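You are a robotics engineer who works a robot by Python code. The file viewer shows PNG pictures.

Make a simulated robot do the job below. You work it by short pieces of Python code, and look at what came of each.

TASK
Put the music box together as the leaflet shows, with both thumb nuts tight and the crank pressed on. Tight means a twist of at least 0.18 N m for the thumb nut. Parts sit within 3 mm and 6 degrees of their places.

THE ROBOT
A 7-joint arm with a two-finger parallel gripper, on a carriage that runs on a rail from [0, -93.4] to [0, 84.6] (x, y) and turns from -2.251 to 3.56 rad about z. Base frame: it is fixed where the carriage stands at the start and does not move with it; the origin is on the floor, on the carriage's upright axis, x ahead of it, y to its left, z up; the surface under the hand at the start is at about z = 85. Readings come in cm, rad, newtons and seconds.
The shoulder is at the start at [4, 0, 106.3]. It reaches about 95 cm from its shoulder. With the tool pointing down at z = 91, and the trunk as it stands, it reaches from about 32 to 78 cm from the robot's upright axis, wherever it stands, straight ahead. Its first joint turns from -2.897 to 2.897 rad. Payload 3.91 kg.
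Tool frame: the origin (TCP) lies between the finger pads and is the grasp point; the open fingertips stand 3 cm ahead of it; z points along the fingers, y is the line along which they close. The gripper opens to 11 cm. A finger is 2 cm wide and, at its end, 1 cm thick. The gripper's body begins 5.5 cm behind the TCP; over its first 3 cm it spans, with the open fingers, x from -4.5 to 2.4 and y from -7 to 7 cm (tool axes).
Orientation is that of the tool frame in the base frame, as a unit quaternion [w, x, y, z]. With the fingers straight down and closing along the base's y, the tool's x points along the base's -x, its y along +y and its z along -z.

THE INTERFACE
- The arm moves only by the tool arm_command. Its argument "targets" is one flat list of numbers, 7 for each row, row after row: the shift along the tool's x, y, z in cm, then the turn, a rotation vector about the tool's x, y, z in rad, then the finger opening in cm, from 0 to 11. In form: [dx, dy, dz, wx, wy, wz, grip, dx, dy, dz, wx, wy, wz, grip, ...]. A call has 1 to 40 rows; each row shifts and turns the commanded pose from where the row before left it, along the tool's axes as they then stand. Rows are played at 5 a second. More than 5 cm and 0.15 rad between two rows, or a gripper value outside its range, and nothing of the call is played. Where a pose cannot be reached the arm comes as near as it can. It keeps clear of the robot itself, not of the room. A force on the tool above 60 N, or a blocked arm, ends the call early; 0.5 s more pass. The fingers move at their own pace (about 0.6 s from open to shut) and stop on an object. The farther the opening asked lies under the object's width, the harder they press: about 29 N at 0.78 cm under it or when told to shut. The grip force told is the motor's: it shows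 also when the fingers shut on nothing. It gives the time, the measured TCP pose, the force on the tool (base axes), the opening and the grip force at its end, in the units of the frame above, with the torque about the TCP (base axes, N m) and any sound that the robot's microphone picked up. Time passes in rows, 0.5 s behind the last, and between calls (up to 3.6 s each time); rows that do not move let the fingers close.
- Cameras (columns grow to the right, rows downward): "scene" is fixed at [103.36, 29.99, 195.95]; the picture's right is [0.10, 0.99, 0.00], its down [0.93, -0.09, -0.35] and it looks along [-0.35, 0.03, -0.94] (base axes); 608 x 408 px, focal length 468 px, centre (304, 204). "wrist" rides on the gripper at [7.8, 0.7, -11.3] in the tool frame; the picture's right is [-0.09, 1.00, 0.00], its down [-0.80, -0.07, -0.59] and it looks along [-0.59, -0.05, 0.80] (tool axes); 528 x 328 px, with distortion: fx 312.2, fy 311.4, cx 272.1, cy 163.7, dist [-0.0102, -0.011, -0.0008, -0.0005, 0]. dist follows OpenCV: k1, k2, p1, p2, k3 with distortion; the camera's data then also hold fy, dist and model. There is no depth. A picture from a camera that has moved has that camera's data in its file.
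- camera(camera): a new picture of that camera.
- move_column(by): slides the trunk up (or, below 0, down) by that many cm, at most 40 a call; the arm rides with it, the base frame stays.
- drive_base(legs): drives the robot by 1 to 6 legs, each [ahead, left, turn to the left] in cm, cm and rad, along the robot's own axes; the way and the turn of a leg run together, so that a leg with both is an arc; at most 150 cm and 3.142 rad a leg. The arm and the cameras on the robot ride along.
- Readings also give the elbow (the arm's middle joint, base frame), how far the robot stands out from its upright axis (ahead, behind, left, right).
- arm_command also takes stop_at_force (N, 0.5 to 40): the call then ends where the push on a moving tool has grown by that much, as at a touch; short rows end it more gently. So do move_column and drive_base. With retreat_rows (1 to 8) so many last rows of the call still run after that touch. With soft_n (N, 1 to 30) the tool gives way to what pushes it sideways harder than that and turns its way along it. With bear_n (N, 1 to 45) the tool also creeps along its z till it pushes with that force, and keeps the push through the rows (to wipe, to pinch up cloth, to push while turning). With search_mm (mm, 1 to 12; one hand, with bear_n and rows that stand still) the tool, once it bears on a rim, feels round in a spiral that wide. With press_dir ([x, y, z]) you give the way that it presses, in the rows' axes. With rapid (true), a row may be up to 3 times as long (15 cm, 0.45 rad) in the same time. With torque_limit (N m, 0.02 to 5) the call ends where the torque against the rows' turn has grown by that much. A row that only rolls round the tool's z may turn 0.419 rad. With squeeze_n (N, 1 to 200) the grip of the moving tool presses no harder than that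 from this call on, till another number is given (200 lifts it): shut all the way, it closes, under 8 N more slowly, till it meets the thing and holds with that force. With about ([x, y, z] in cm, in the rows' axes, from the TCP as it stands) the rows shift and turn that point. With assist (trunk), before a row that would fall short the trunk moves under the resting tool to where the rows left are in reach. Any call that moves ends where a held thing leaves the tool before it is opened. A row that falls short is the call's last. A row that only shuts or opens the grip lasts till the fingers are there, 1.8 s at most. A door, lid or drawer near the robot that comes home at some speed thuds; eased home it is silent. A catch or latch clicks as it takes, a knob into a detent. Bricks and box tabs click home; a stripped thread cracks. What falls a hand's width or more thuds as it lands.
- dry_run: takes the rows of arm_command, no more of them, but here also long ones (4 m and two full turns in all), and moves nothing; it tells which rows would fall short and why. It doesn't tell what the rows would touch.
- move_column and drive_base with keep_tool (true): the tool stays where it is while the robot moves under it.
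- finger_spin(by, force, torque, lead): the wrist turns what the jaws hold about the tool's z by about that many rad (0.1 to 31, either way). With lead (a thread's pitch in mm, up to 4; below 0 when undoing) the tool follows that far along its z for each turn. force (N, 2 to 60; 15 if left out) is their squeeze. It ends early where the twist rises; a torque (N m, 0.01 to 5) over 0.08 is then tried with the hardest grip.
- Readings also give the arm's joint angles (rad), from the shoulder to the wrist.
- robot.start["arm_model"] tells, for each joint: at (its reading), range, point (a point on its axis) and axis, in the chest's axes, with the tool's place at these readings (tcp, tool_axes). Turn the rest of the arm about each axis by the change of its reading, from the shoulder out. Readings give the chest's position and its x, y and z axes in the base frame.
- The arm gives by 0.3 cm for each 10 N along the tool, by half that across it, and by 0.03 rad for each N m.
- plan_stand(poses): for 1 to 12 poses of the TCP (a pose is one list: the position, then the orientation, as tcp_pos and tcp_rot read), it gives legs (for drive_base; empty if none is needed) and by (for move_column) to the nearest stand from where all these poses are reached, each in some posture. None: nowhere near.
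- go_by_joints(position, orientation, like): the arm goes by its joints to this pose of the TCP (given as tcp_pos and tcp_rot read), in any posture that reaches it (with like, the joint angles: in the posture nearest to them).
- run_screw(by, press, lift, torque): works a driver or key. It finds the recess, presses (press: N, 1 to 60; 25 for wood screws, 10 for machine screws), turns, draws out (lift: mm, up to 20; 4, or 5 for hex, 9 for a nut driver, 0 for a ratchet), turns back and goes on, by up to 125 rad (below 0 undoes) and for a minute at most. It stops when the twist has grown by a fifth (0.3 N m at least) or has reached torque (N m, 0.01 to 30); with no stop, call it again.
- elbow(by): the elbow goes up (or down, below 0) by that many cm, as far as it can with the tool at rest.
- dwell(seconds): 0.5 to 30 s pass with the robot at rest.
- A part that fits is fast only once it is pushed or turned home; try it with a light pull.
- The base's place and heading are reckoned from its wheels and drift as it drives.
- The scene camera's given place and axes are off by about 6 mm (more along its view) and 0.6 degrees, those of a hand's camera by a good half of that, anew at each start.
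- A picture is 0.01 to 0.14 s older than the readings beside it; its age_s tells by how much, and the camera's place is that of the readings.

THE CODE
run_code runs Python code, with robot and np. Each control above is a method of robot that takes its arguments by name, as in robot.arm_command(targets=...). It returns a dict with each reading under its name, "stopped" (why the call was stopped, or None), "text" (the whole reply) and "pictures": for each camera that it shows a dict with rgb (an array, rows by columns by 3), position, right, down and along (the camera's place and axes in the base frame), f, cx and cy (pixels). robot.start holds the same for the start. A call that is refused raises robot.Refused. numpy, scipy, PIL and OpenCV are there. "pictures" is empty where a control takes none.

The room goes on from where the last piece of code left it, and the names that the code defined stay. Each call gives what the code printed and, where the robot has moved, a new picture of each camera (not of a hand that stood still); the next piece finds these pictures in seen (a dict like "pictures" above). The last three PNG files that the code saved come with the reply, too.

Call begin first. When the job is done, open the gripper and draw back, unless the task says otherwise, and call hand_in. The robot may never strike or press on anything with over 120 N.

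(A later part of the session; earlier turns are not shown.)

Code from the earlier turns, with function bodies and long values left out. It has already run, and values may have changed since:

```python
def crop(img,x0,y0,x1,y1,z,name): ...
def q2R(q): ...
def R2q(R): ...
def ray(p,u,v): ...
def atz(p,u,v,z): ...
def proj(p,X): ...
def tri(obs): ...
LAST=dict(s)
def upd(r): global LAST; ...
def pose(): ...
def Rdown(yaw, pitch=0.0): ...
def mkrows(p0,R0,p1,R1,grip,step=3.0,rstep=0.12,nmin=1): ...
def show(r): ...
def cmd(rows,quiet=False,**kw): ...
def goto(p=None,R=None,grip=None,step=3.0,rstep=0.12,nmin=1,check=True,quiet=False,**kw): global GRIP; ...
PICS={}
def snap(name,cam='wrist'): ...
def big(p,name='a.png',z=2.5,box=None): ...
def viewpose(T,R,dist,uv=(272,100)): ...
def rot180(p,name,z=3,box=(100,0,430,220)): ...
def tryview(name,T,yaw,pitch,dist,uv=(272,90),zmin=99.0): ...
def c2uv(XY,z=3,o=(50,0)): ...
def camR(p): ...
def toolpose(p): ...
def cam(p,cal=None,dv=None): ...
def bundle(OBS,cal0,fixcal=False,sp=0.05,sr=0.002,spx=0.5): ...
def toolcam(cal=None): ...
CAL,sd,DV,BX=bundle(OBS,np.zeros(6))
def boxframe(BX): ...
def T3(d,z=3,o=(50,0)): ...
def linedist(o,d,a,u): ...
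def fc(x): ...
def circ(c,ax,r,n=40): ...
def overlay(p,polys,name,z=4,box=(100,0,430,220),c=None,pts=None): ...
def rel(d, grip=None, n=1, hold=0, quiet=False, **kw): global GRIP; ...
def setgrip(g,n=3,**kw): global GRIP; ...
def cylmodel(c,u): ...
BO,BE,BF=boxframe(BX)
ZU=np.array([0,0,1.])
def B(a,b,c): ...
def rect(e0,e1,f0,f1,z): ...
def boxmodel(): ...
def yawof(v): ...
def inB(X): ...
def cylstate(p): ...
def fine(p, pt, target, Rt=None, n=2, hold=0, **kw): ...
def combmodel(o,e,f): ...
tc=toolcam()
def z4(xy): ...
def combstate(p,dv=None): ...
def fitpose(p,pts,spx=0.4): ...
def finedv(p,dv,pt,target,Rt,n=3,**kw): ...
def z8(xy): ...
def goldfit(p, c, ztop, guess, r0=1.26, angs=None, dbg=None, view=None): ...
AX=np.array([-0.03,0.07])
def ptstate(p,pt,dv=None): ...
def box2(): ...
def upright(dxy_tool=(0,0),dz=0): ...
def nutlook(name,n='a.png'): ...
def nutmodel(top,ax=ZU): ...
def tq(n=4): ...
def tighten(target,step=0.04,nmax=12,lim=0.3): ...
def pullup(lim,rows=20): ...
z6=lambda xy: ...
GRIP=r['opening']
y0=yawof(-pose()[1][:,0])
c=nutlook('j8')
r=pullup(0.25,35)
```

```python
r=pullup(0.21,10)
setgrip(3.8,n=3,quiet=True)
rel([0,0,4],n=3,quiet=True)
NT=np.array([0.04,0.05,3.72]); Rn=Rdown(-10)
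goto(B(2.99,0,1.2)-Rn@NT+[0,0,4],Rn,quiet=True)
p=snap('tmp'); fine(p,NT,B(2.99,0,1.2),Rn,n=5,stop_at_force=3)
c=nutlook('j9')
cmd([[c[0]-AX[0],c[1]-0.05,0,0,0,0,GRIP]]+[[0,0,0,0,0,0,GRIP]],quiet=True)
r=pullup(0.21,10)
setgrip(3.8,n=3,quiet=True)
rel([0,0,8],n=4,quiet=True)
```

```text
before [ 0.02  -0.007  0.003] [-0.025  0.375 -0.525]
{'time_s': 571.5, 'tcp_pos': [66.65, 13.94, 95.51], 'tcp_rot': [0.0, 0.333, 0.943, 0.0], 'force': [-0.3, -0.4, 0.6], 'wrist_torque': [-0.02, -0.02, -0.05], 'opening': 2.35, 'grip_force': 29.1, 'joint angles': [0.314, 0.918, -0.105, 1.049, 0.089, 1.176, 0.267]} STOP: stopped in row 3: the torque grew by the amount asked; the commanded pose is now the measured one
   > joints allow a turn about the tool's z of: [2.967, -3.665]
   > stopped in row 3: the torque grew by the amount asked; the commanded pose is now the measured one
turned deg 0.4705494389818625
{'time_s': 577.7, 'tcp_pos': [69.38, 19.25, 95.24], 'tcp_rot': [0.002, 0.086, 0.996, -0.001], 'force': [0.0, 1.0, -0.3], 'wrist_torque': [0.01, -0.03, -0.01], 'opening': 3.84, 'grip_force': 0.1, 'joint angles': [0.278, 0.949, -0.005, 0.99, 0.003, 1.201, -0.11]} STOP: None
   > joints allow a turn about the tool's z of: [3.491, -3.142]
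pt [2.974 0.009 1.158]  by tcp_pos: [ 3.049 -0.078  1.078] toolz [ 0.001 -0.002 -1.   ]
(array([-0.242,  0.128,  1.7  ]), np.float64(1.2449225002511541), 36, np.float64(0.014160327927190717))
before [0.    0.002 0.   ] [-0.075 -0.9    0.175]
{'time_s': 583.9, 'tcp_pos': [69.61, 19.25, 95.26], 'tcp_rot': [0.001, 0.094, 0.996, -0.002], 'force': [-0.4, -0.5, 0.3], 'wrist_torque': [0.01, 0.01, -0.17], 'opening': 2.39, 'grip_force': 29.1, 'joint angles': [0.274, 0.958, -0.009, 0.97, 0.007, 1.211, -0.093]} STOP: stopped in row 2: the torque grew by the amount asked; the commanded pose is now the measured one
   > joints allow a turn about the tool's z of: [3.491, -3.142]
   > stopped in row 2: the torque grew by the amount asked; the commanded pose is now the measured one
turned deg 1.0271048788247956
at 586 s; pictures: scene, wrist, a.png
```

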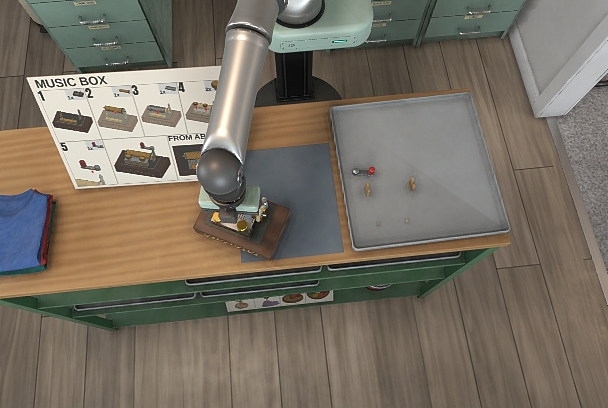

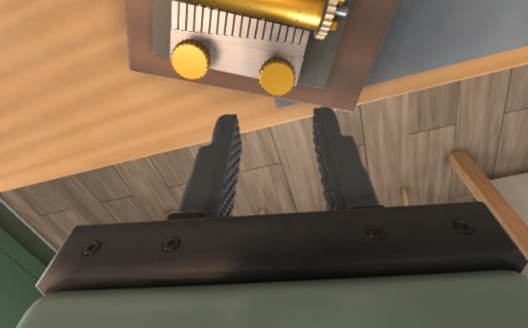

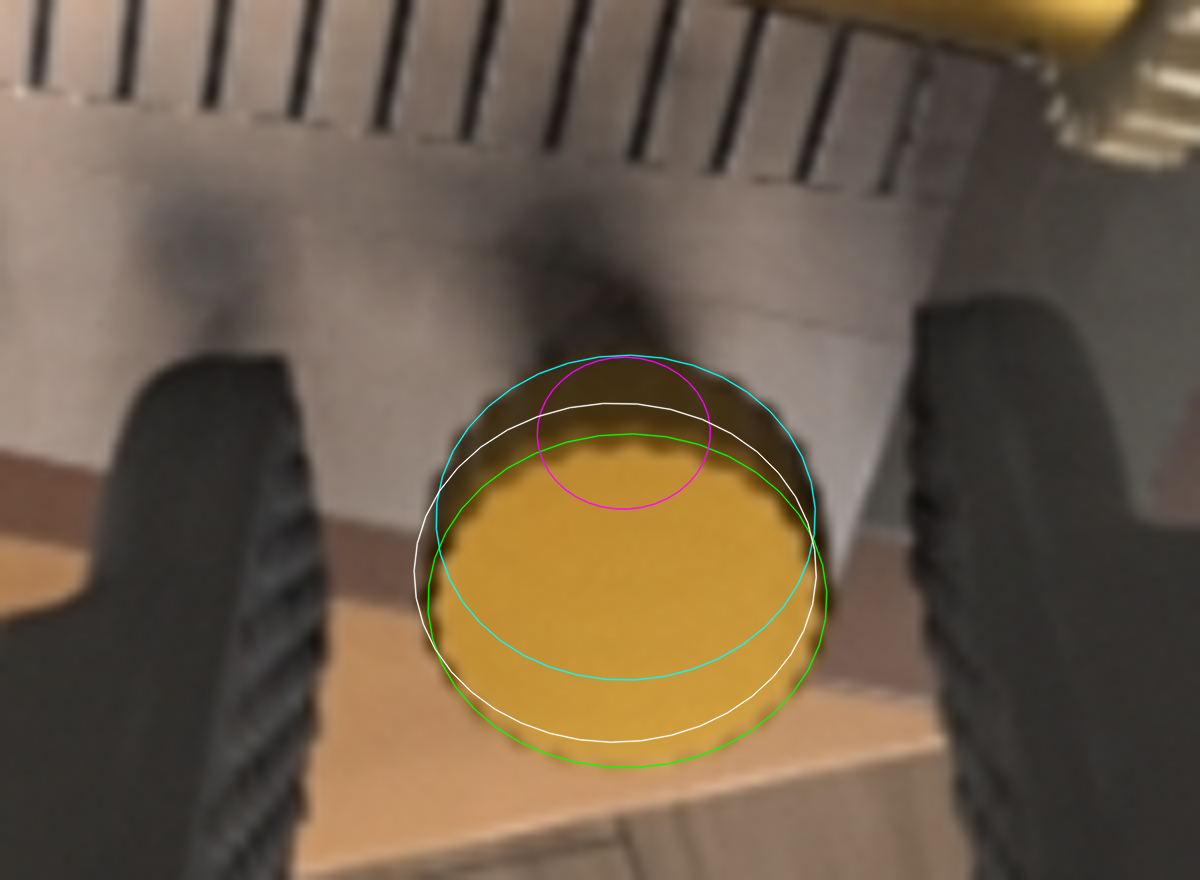

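```python
setgrip(11,n=2,quiet=True)
p=tryview('w1',B(5.34,-7.39,4.0),-60,-35,19,(272,100),zmin=98.5); big(p,'a.png',10,(215,40,335,150))
goto([58,40,104],Rdown(-20),quiet=True)
CK=(55.8,50.1,86.3)
p=tryview('r1',CK,-8,-35,19,(272,100),zmin=90); big(p,'b.png',8,(190,50,360,160))
p=tryview('r2',CK,82,0,19,(272,100),zmin=91); big(p,'c.png',8,(200,30,350,170))
```

```text
w1 [62.118 27.74  99.206]
r1 [52.287 50.56  91.064]
r2 [55.809 49.927 92.235]
at 598 s; pictures: scene, wrist, a.png, b.png, c.png
```

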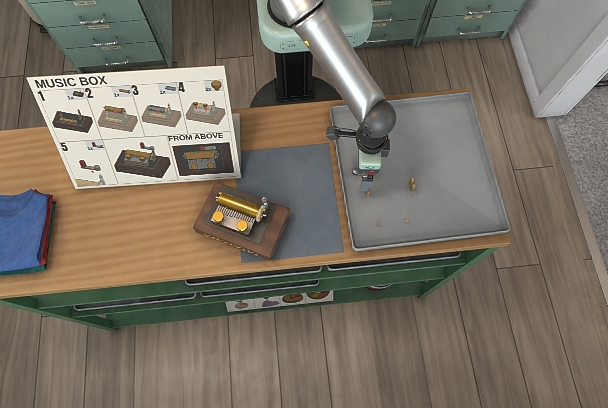

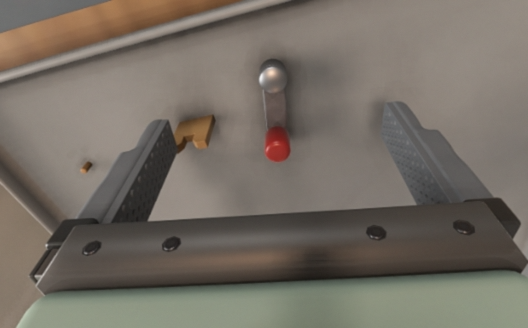

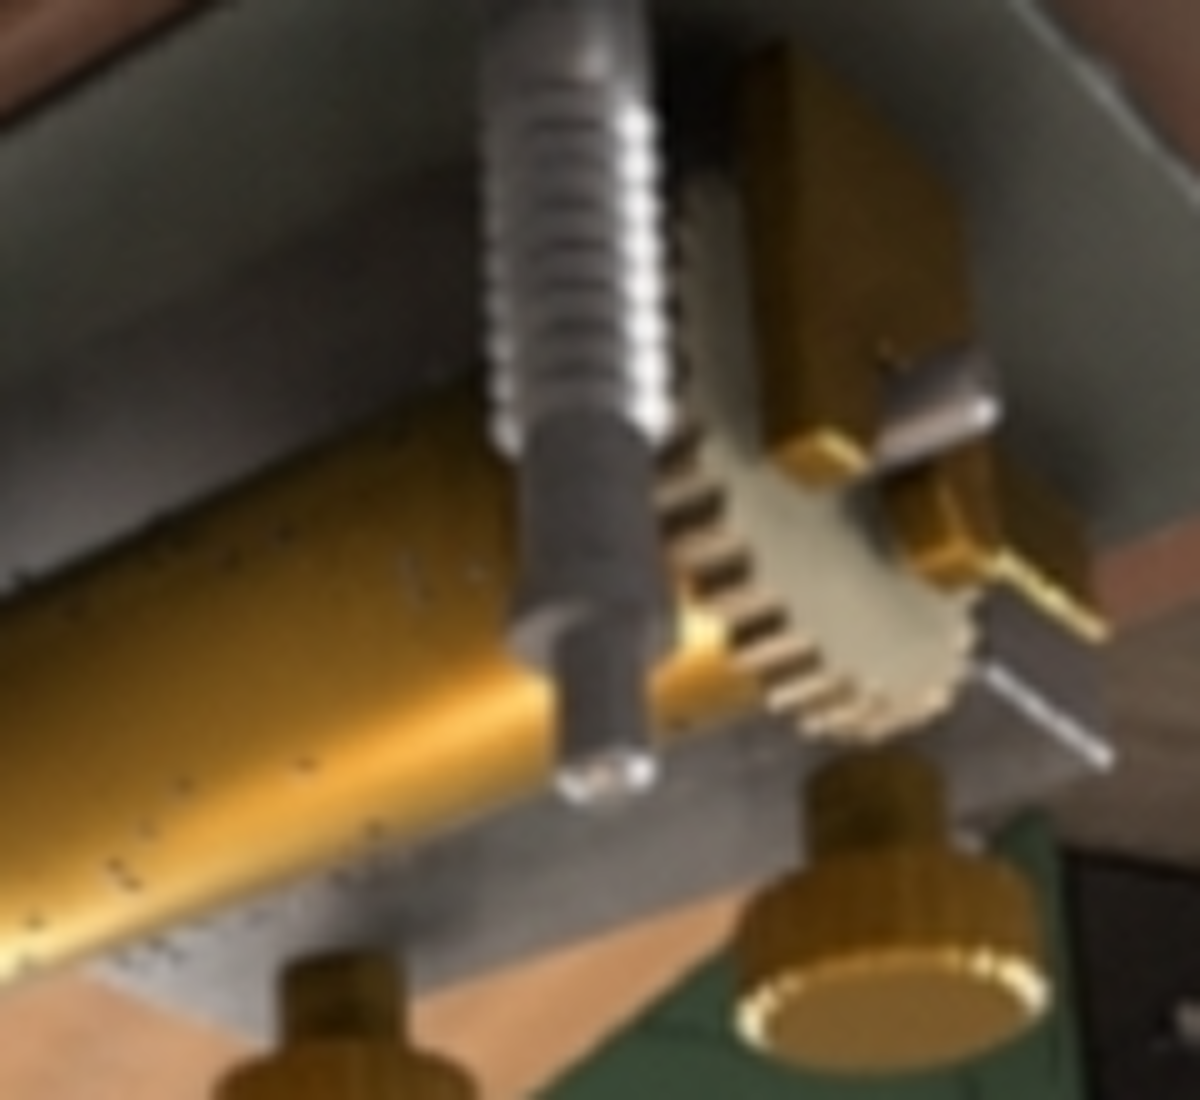

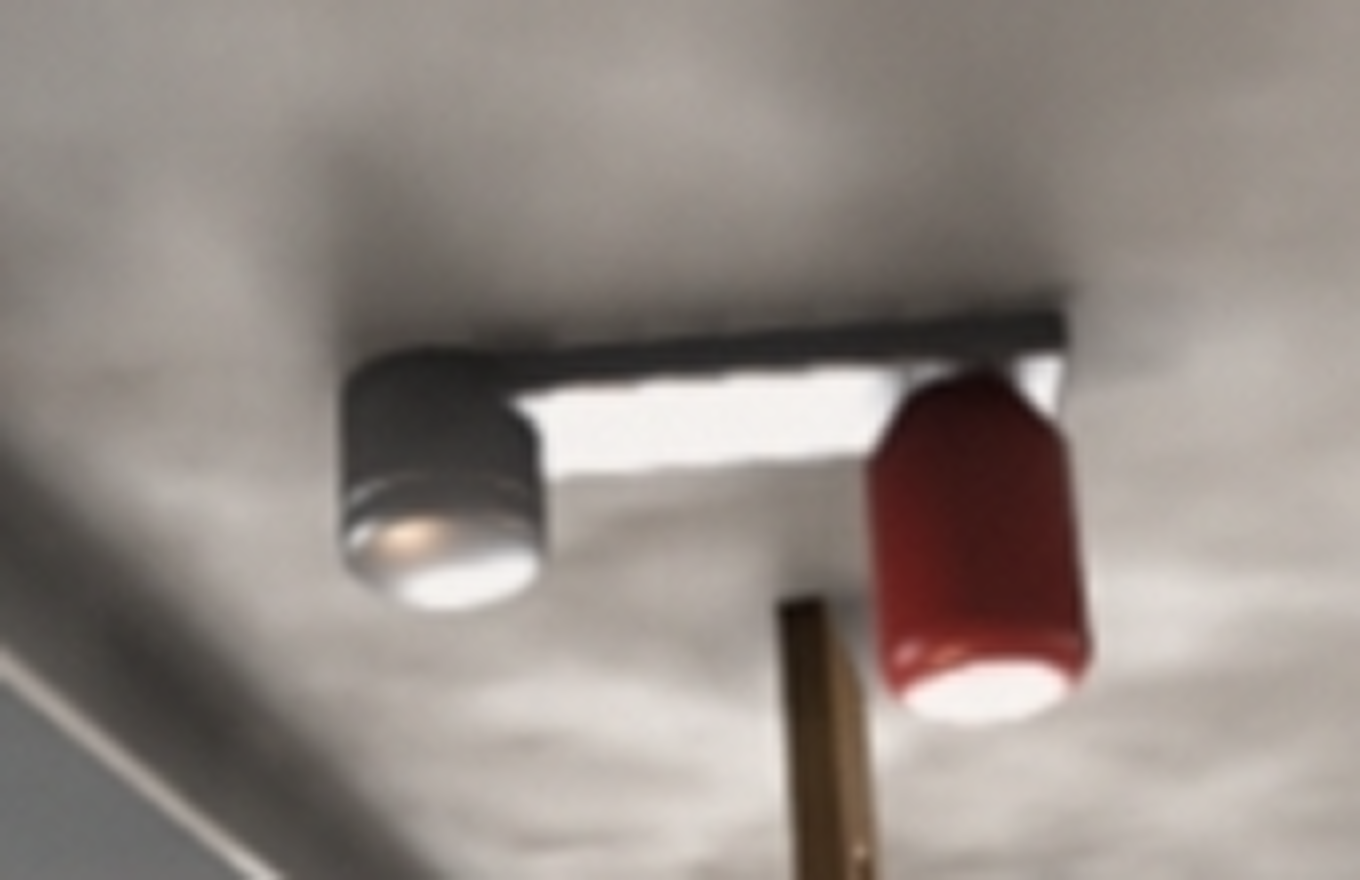

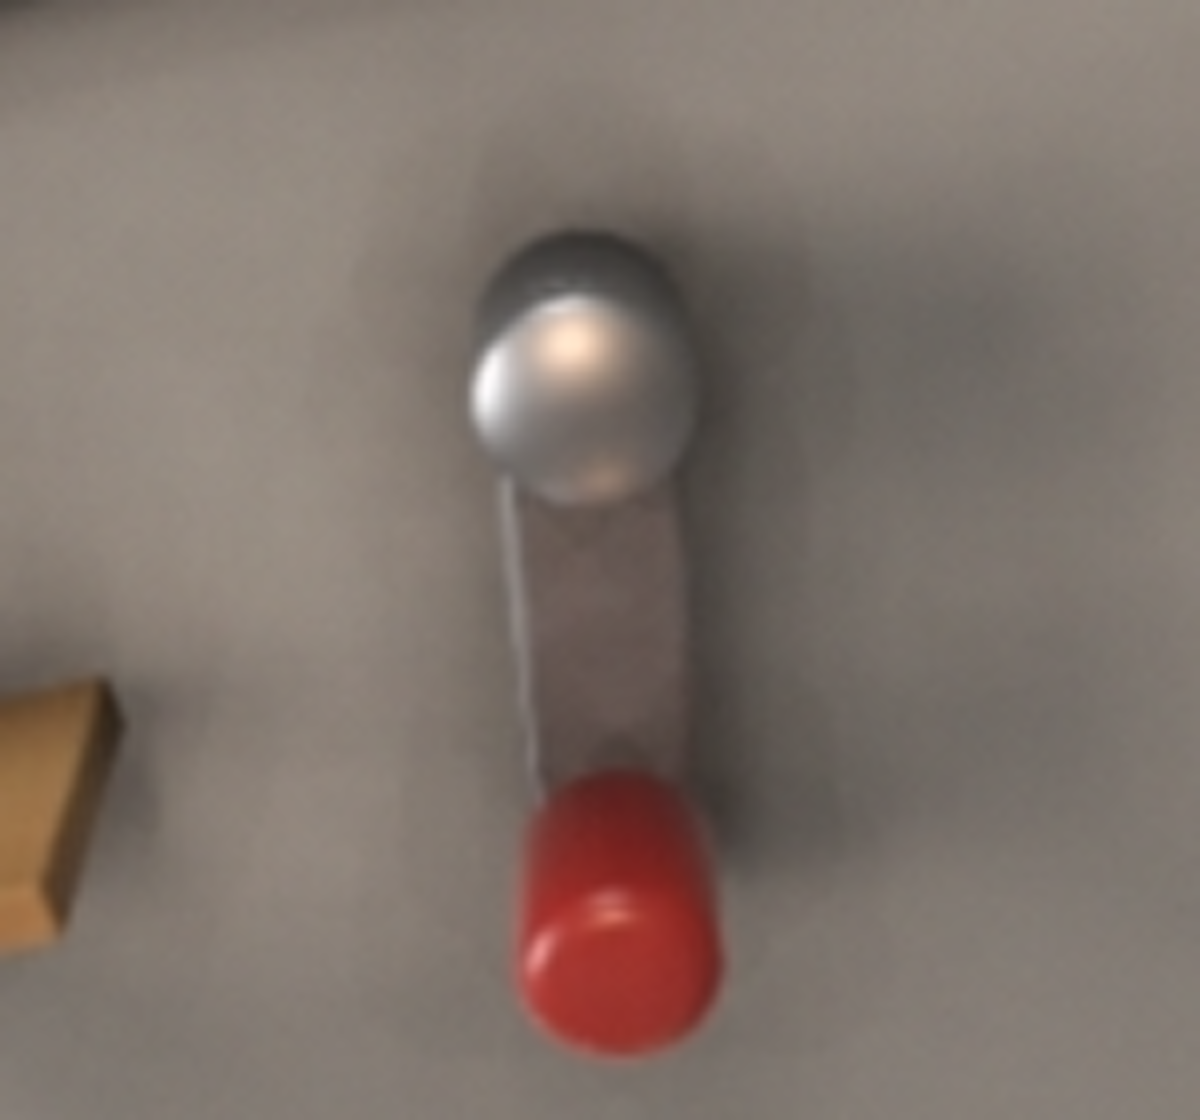

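```python
za=lambda xy:c2uv(xy,8,(190,50)); zb=lambda xy:c2uv(xy,8,(200,30))
Hh,e=tri([(cam(PICS['r1']),*za((444,553))),(cam(PICS['r2']),*zb((584,397)))]); print(Hh,e)
Kk,e=tri([(cam(PICS['r1']),*za((987,691))),(cam(PICS['r2']),*zb((619,980)))]); print(Kk,e)
print(yawof(Kk-Hh),np.linalg.norm((Kk-Hh)[:2]))
def crankmodel(b,u,up=ZU):
    up=np.array(up,float); u=np.array(u,float); v=np.cross(up,u)
    P=lambda a,c,h:b+a*u+c*v+h*up
    return [circ(b,up,.8),circ(b+1.3*up,up,.8),np.array([P(0,-.7,.3),P(4.7,-.7,.3),P(4.7,.7,.3),P(0,.7,.3)]),circ(P(4,0,2.5),up,.65),circ(P(4,0,.7),up,.75)]
KU=(Kk-Hh)*[1,1,0]; KU/=np.linalg.norm(KU)
HB=Hh-1.3*ZU
overlay(PICS['r1'],crankmodel(HB,KU),'a.png',8,(190,50,360,160)); overlay(PICS['r2'],crankmodel(HB,KU),'b.png',8,(200,30,350,170))
pw=PICS['w1']; zw=lambda xy:c2uv(xy,10,(215,40))
dv=fitpose(pw,[(BX['W'],zw((605,778))),(BX['RN'],zw((820,460))),(BX['RF'],zw((955,565)))])
overlay(pw,[circ(B(5.34,-7.39,4.75),ZU,.25),circ(B(5.34,-7.39,3.85),ZU,.55),circ(B(5.34,-7.39,3.85),ZU,.3)],'c.png',10,(215,40,335,150),c=cam(pw,None,dv))
```

```text
[55.5   48.132 86.698] [[-0.1, -0.0], [-0.0, 0.1]]
[56.123 52.04  88.129] [[-0.2, -0.1], [-0.0, 0.2]]
80.9532672401863 3.9574960109668362
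dv [-0.077 -0.015 -0.07  -0.     0.    -0.   ] res [[0.1, -0.2], [-0.4, -0.0], [0.1, 0.1]]
at 598 s; pictures: a.png, b.png, c.png
```

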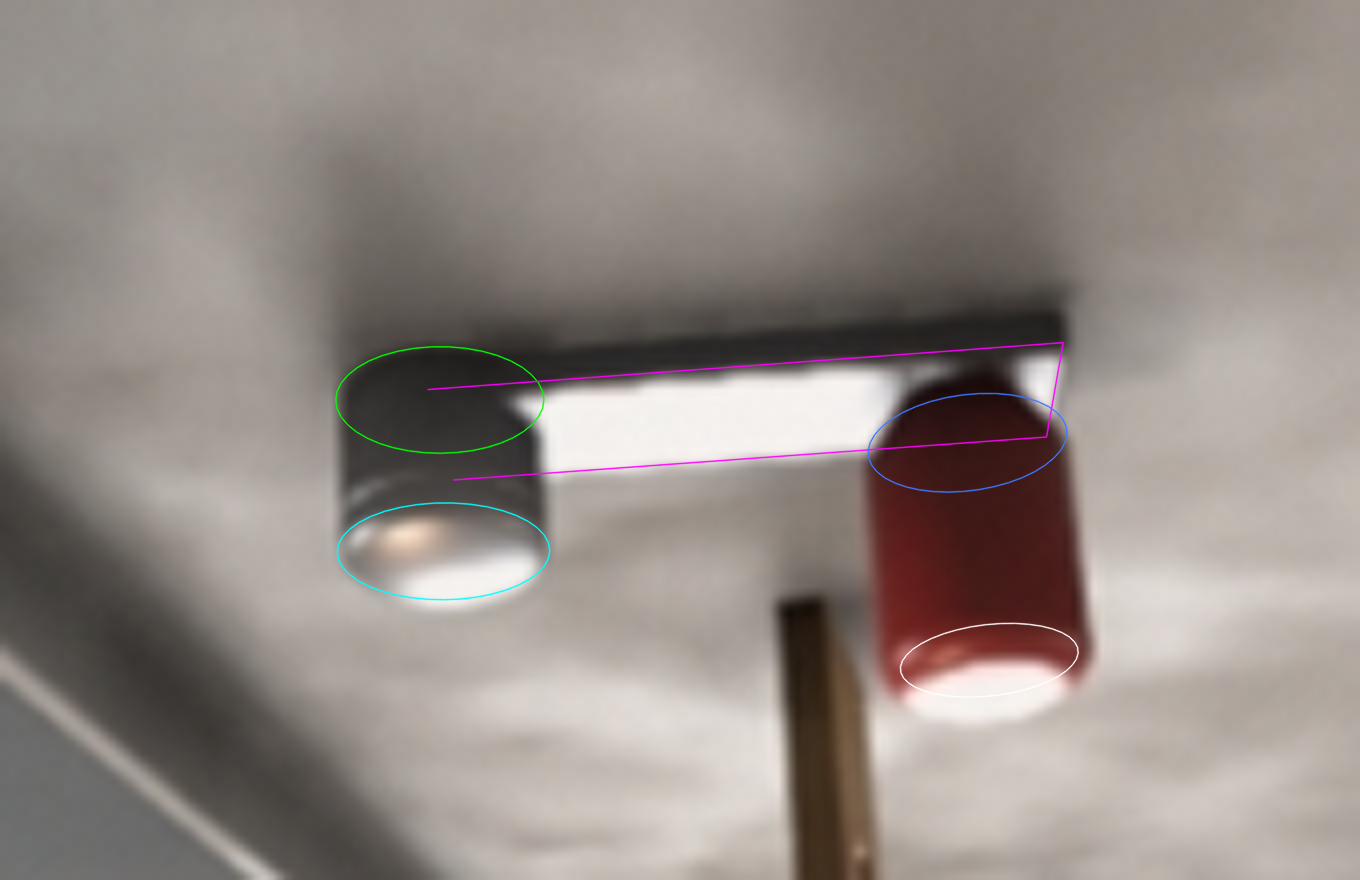

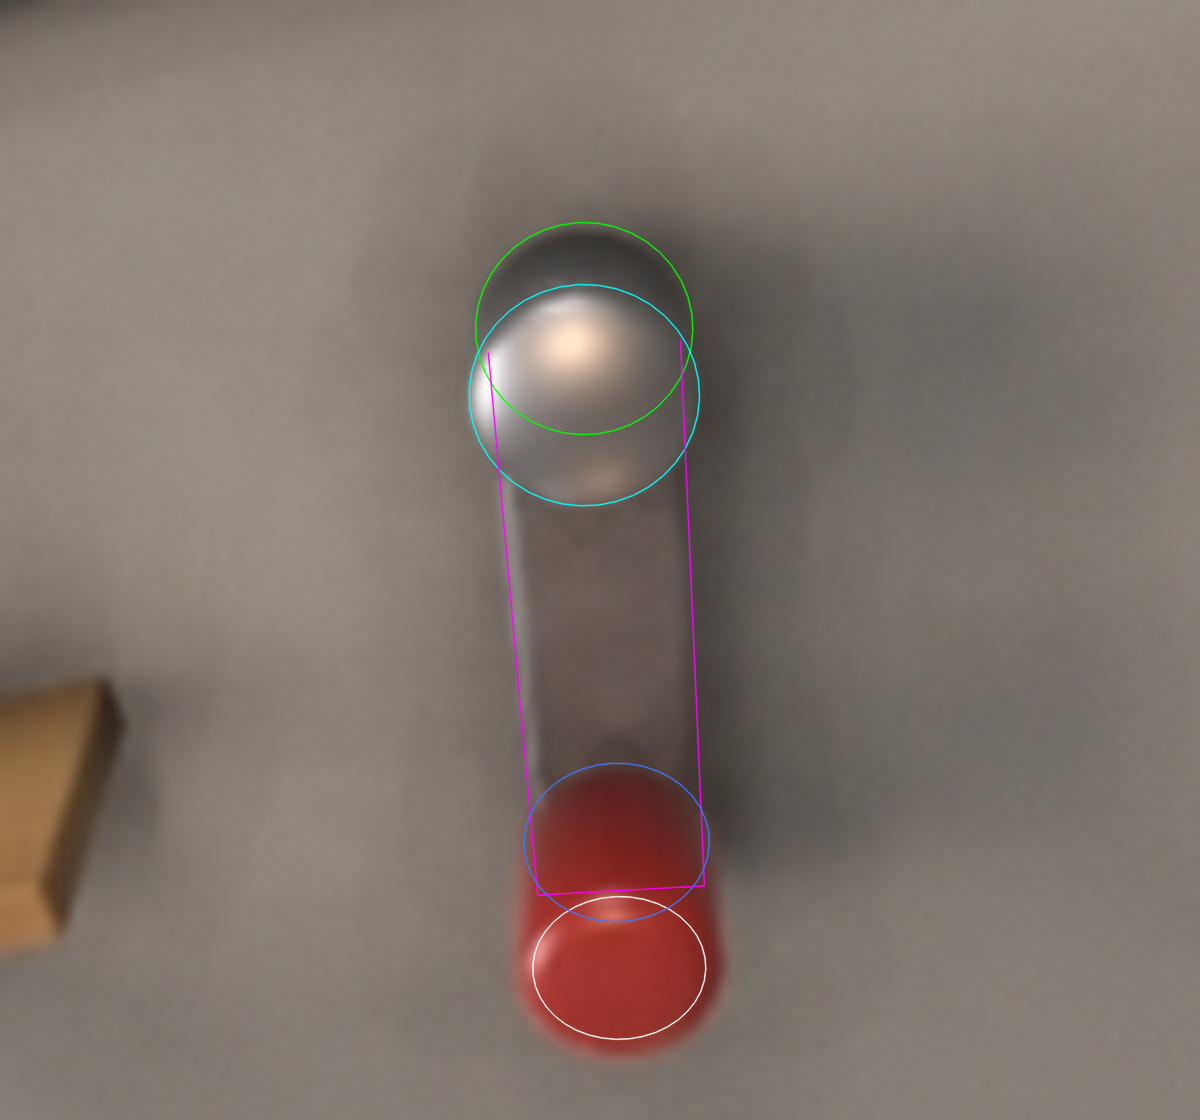

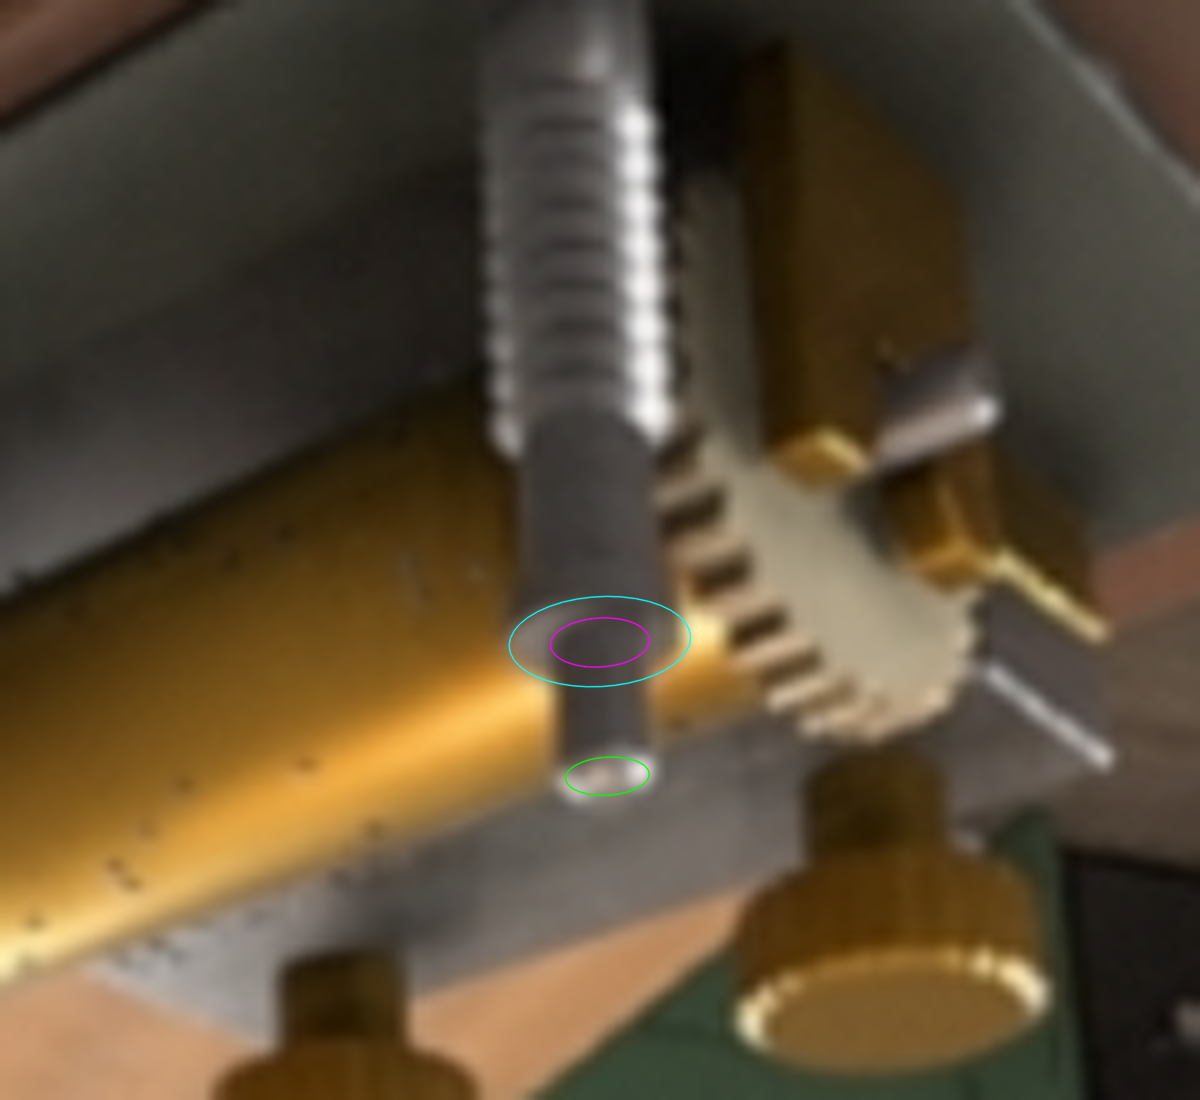

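```python
def crankmodel(b,u,up=ZU):
    up=np.array(up,float); u=np.array(u,float); v=np.cross(up,u)
    P=lambda a,c,h:b+a*u+c*v+h*up
    return [circ(b,up,.76),circ(b+1.3*up,up,.76),np.array([P(0,-.65,.4),P(4.7,-.65,.4),P(4.7,.65,.4),P(0,.65,.4)]),circ(P(4,0,2.73),up,.62)]
Rr=Rdown(yawof(KU))
setgrip(3.4,n=3,quiet=True)
p=snap('tmp'); fine(p,np.array([0.05,0.05,3.7]),HB,Rr,n=6,stop_at_force=3)
r=rel([0,0,-1.1],n=11,stop_at_force=2.5)
p=snap('r3'); t,R=toolpose(p); print(t,R.T@(HB-t))
overlay(p,crankmodel(np.array([0.05,0.05,3.0]),[-1,0,0],[0,0,-1]),'a.png',8,(200,90,350,220),c=tc)
```

```text
{'time_s': 600.5, 'tcp_pos': [55.56, 48.09, 89.09], 'tcp_rot': [-0.003, -0.65, 0.76, 0.0], 'force': [-0.3, 0.5, 0.8], 'wrist_torque': [0.02, -0.02, -0.02], 'opening': 3.43, 'grip_force': 0.0, 'joint angles': [0.328, 0.784, 0.723, 1.766, -0.67, 0.86, -0.705]} STOP: None
   > joints allow a turn about the tool's z of: [5.061, -2.618]
{'time_s': 602.9, 'tcp_pos': [55.62, 48.13, 88.58], 'tcp_rot': [-0.002, -0.65, 0.76, -0.002], 'force': [0.0, 0.0, 0.7], 'wrist_torque': [-0.02, 0.02, 0.0], 'opening': 3.43, 'grip_force': 0.1, 'joint angles': [0.323, 0.791, 0.716, 1.77, -0.677, 0.846, -0.7]} STOP: stopped in row 9: the force on the tool changed by as much as was asked; the commanded pose now lies on the row's line, as far along as the tool got
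   > joints allow a turn about the tool's z of: [5.061, -2.618]
   > stopped in row 9: the force on the tool changed by as much as was asked; the commanded pose now lies on the row's line, as far along as the tool got
[55.493 48.11  88.54 ] [-0.038 -0.001  3.141]
at 603 s; pictures: scene, wrist, a.png
```

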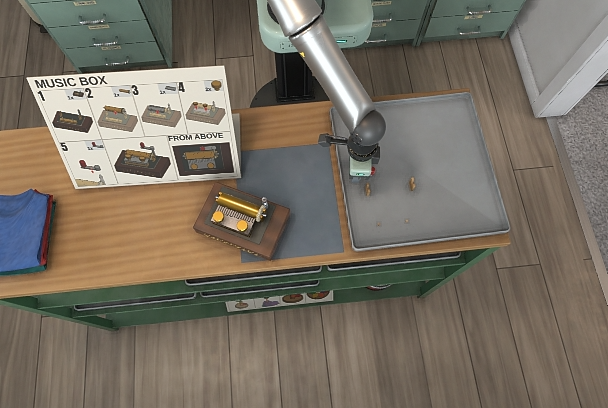

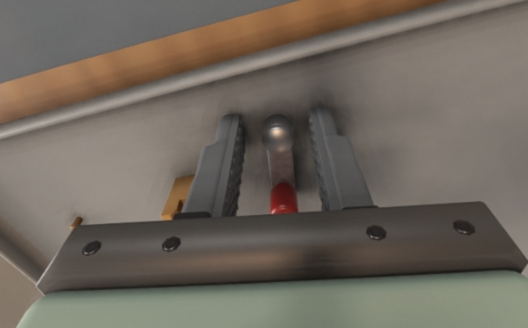

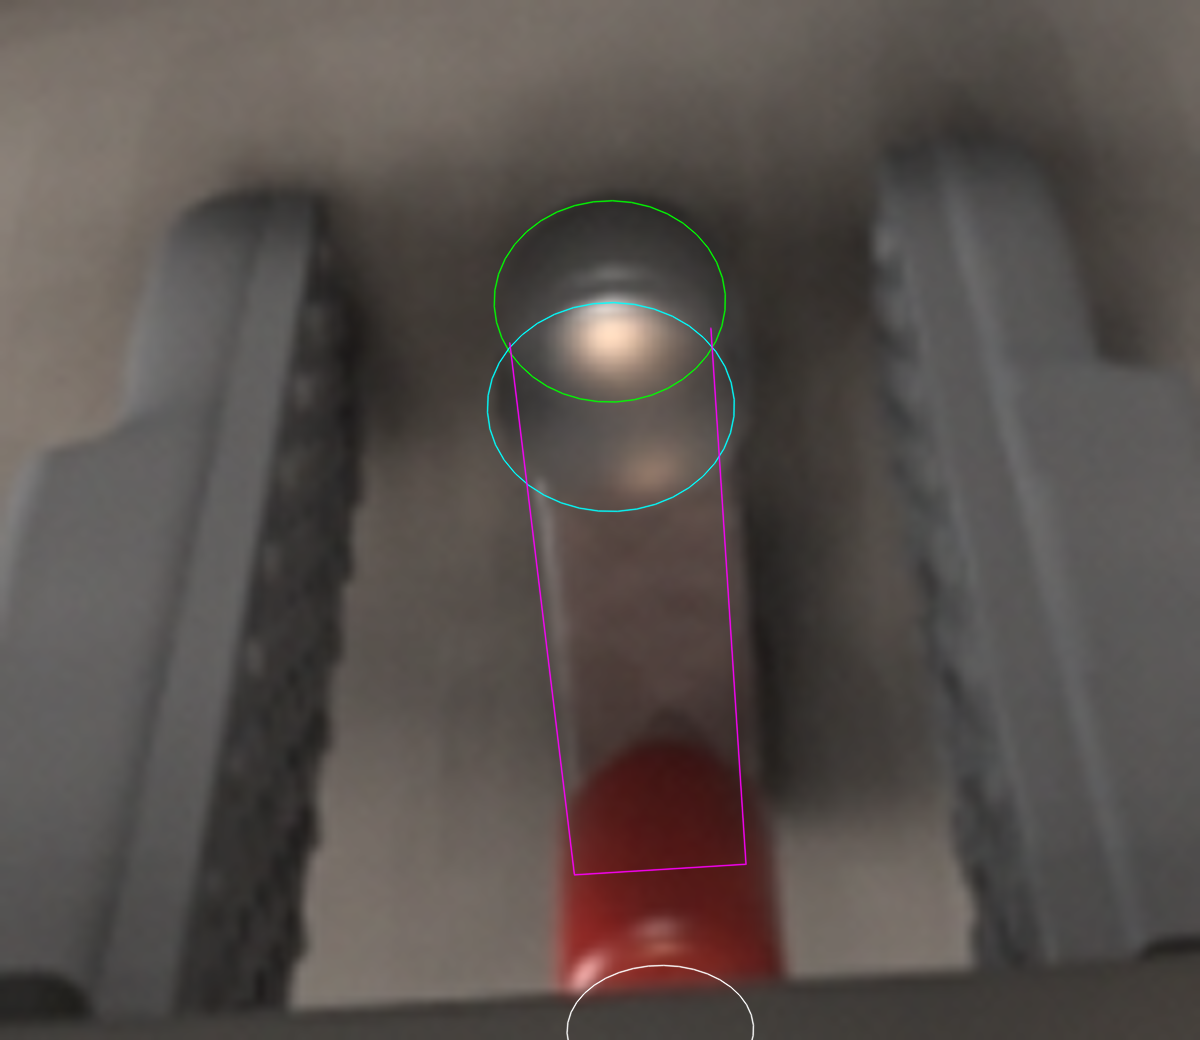

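```python
cmd([[0,0.07,-0.13,0,0,0,GRIP]]+[[0,0,0,0,0,0,GRIP]],quiet=True)
setgrip(0,n=7,squeeze_n=28)
p=snap('r4'); t,R=toolpose(p); print(t,R.T@(HB-t))
rel([0,0,1.5],n=3,quiet=True)
rel([0,0,9],n=4,hold=2)
p=snap('r5')
CT=np.array([0.0,0.05,3.25])
overlay(PICS['r4'],crankmodel(CT,[-1,0,0],[0,0,-1]),'a.png',8,(200,90,350,220),c=tc)
overlay(p,crankmodel(CT,[-1,0,0],[0,0,-1]),'b.png',8,(200,90,350,220),c=tc)
```

```text
{'time_s': 605.1, 'tcp_pos': [55.46, 48.27, 88.56], 'tcp_rot': [-0.002, -0.65, 0.76, -0.002], 'force': [-0.1, -0.6, 0.1], 'wrist_torque': [0.01, -0.01, 0.02], 'opening': 1.51, 'grip_force': 28.7, 'joint angles': [0.325, 0.787, 0.716, 1.773, -0.677, 0.846, -0.698]} STOP: None
   > mean force: [0.08, 0.01, -0.07]
   > joints allow a turn about the tool's z of: [5.061, -2.618]
[55.602 48.163 88.565] [0.034 0.101 3.167]
{'time_s': 607.3, 'tcp_pos': [55.4, 48.24, 99.02], 'tcp_rot': [-0.002, -0.65, 0.76, -0.002], 'force': [0.0, 0.1, -0.2], 'wrist_torque': [0.0, 0.0, -0.03], 'opening': 1.51, 'grip_force': 29.0, 'joint angles': [0.396, 0.632, 0.82, 1.714, -0.531, 1.035, -0.805]} STOP: None
   > mean force: [-0.51, -0.3, 0.29]
   > joints allow a turn about the tool's z of: [5.061, -2.618]
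at 607 s; pictures: scene, wrist, a.png, b.png
```

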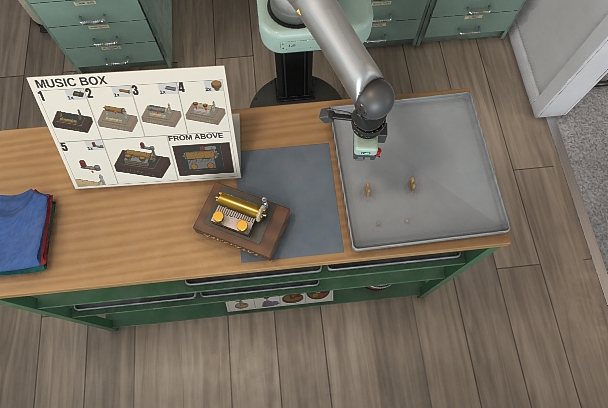

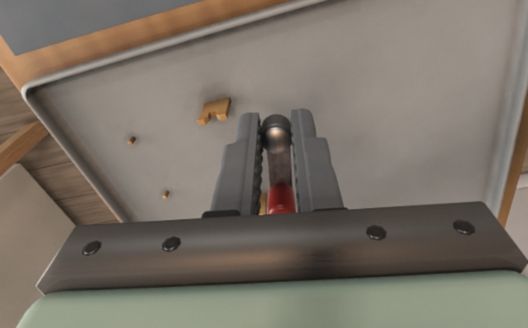

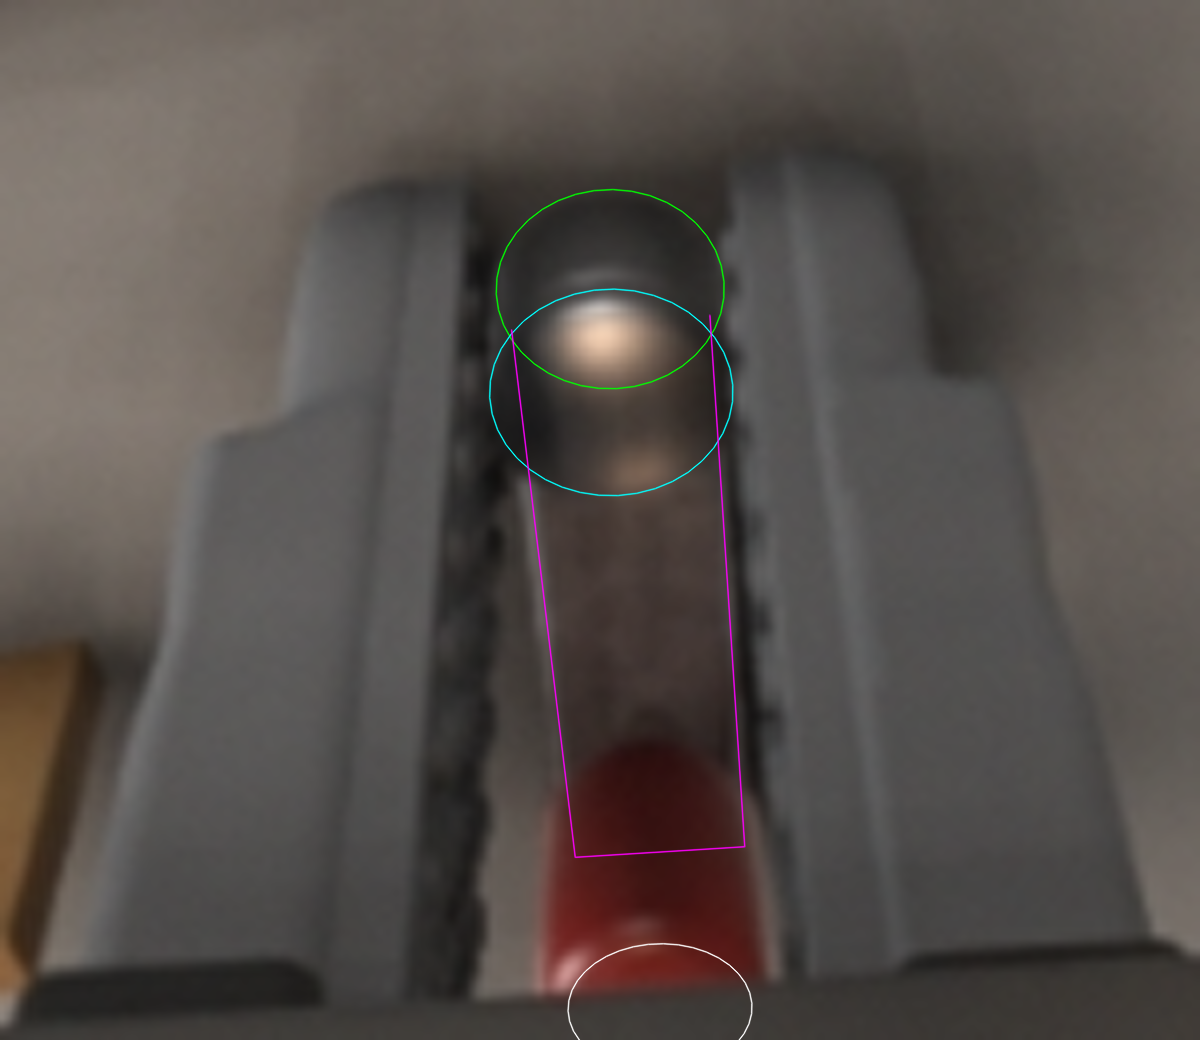

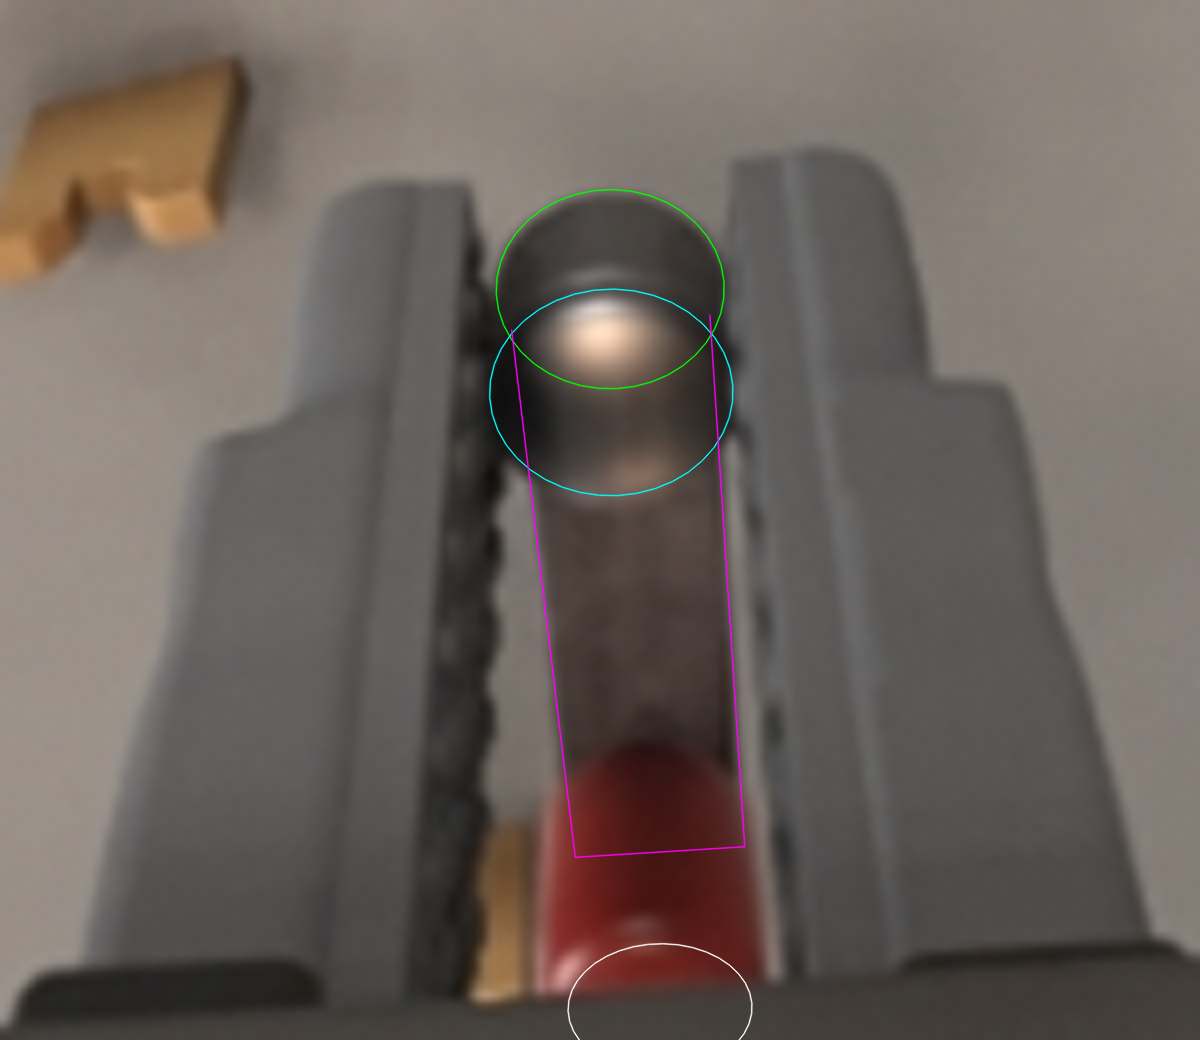

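```python
CT=np.array([0.0,0.04,3.18])
goto([59,40,105],Rdown(-15),quiet=True)
Rw=Rdown(yawof(BE)-180)
T=B(5.34,-7.39,7.5)-Rw@CT
goto(T+[0,0,3],Rw,quiet=True)
goto(T,Rw,step=1); print(LAST['elbow'])
p=snap('x1'); ptstate(p,CT); overlay(p,box2(),'a.png',5,(200,0,460,180)); big(p,'b.png',5,(200,0,460,180))
```

```text
{'time_s': 615.0, 'tcp_pos': [63.92, 24.65, 101.26], 'tcp_rot': [-0.001, 0.854, 0.52, -0.003], 'force': [-0.6, -0.4, -0.8], 'wrist_torque': [0.02, -0.04, 0.01], 'opening': 1.51, 'grip_force': 28.5, 'joint angles': [0.23, 0.691, 0.019, 1.3, -0.017, 1.157, 1.84]} STOP: None
   > joints allow a turn about the tool's z of: [1.571, -5.411]
[30.21, 31.85, 132.95]
pt [ 5.324 -7.289  7.65 ]  by tcp_pos: [ 5.295 -7.346  7.639] toolz [-0.007 -0.004 -1.   ]
at 615 s; pictures: scene, wrist, a.png, b.png
```

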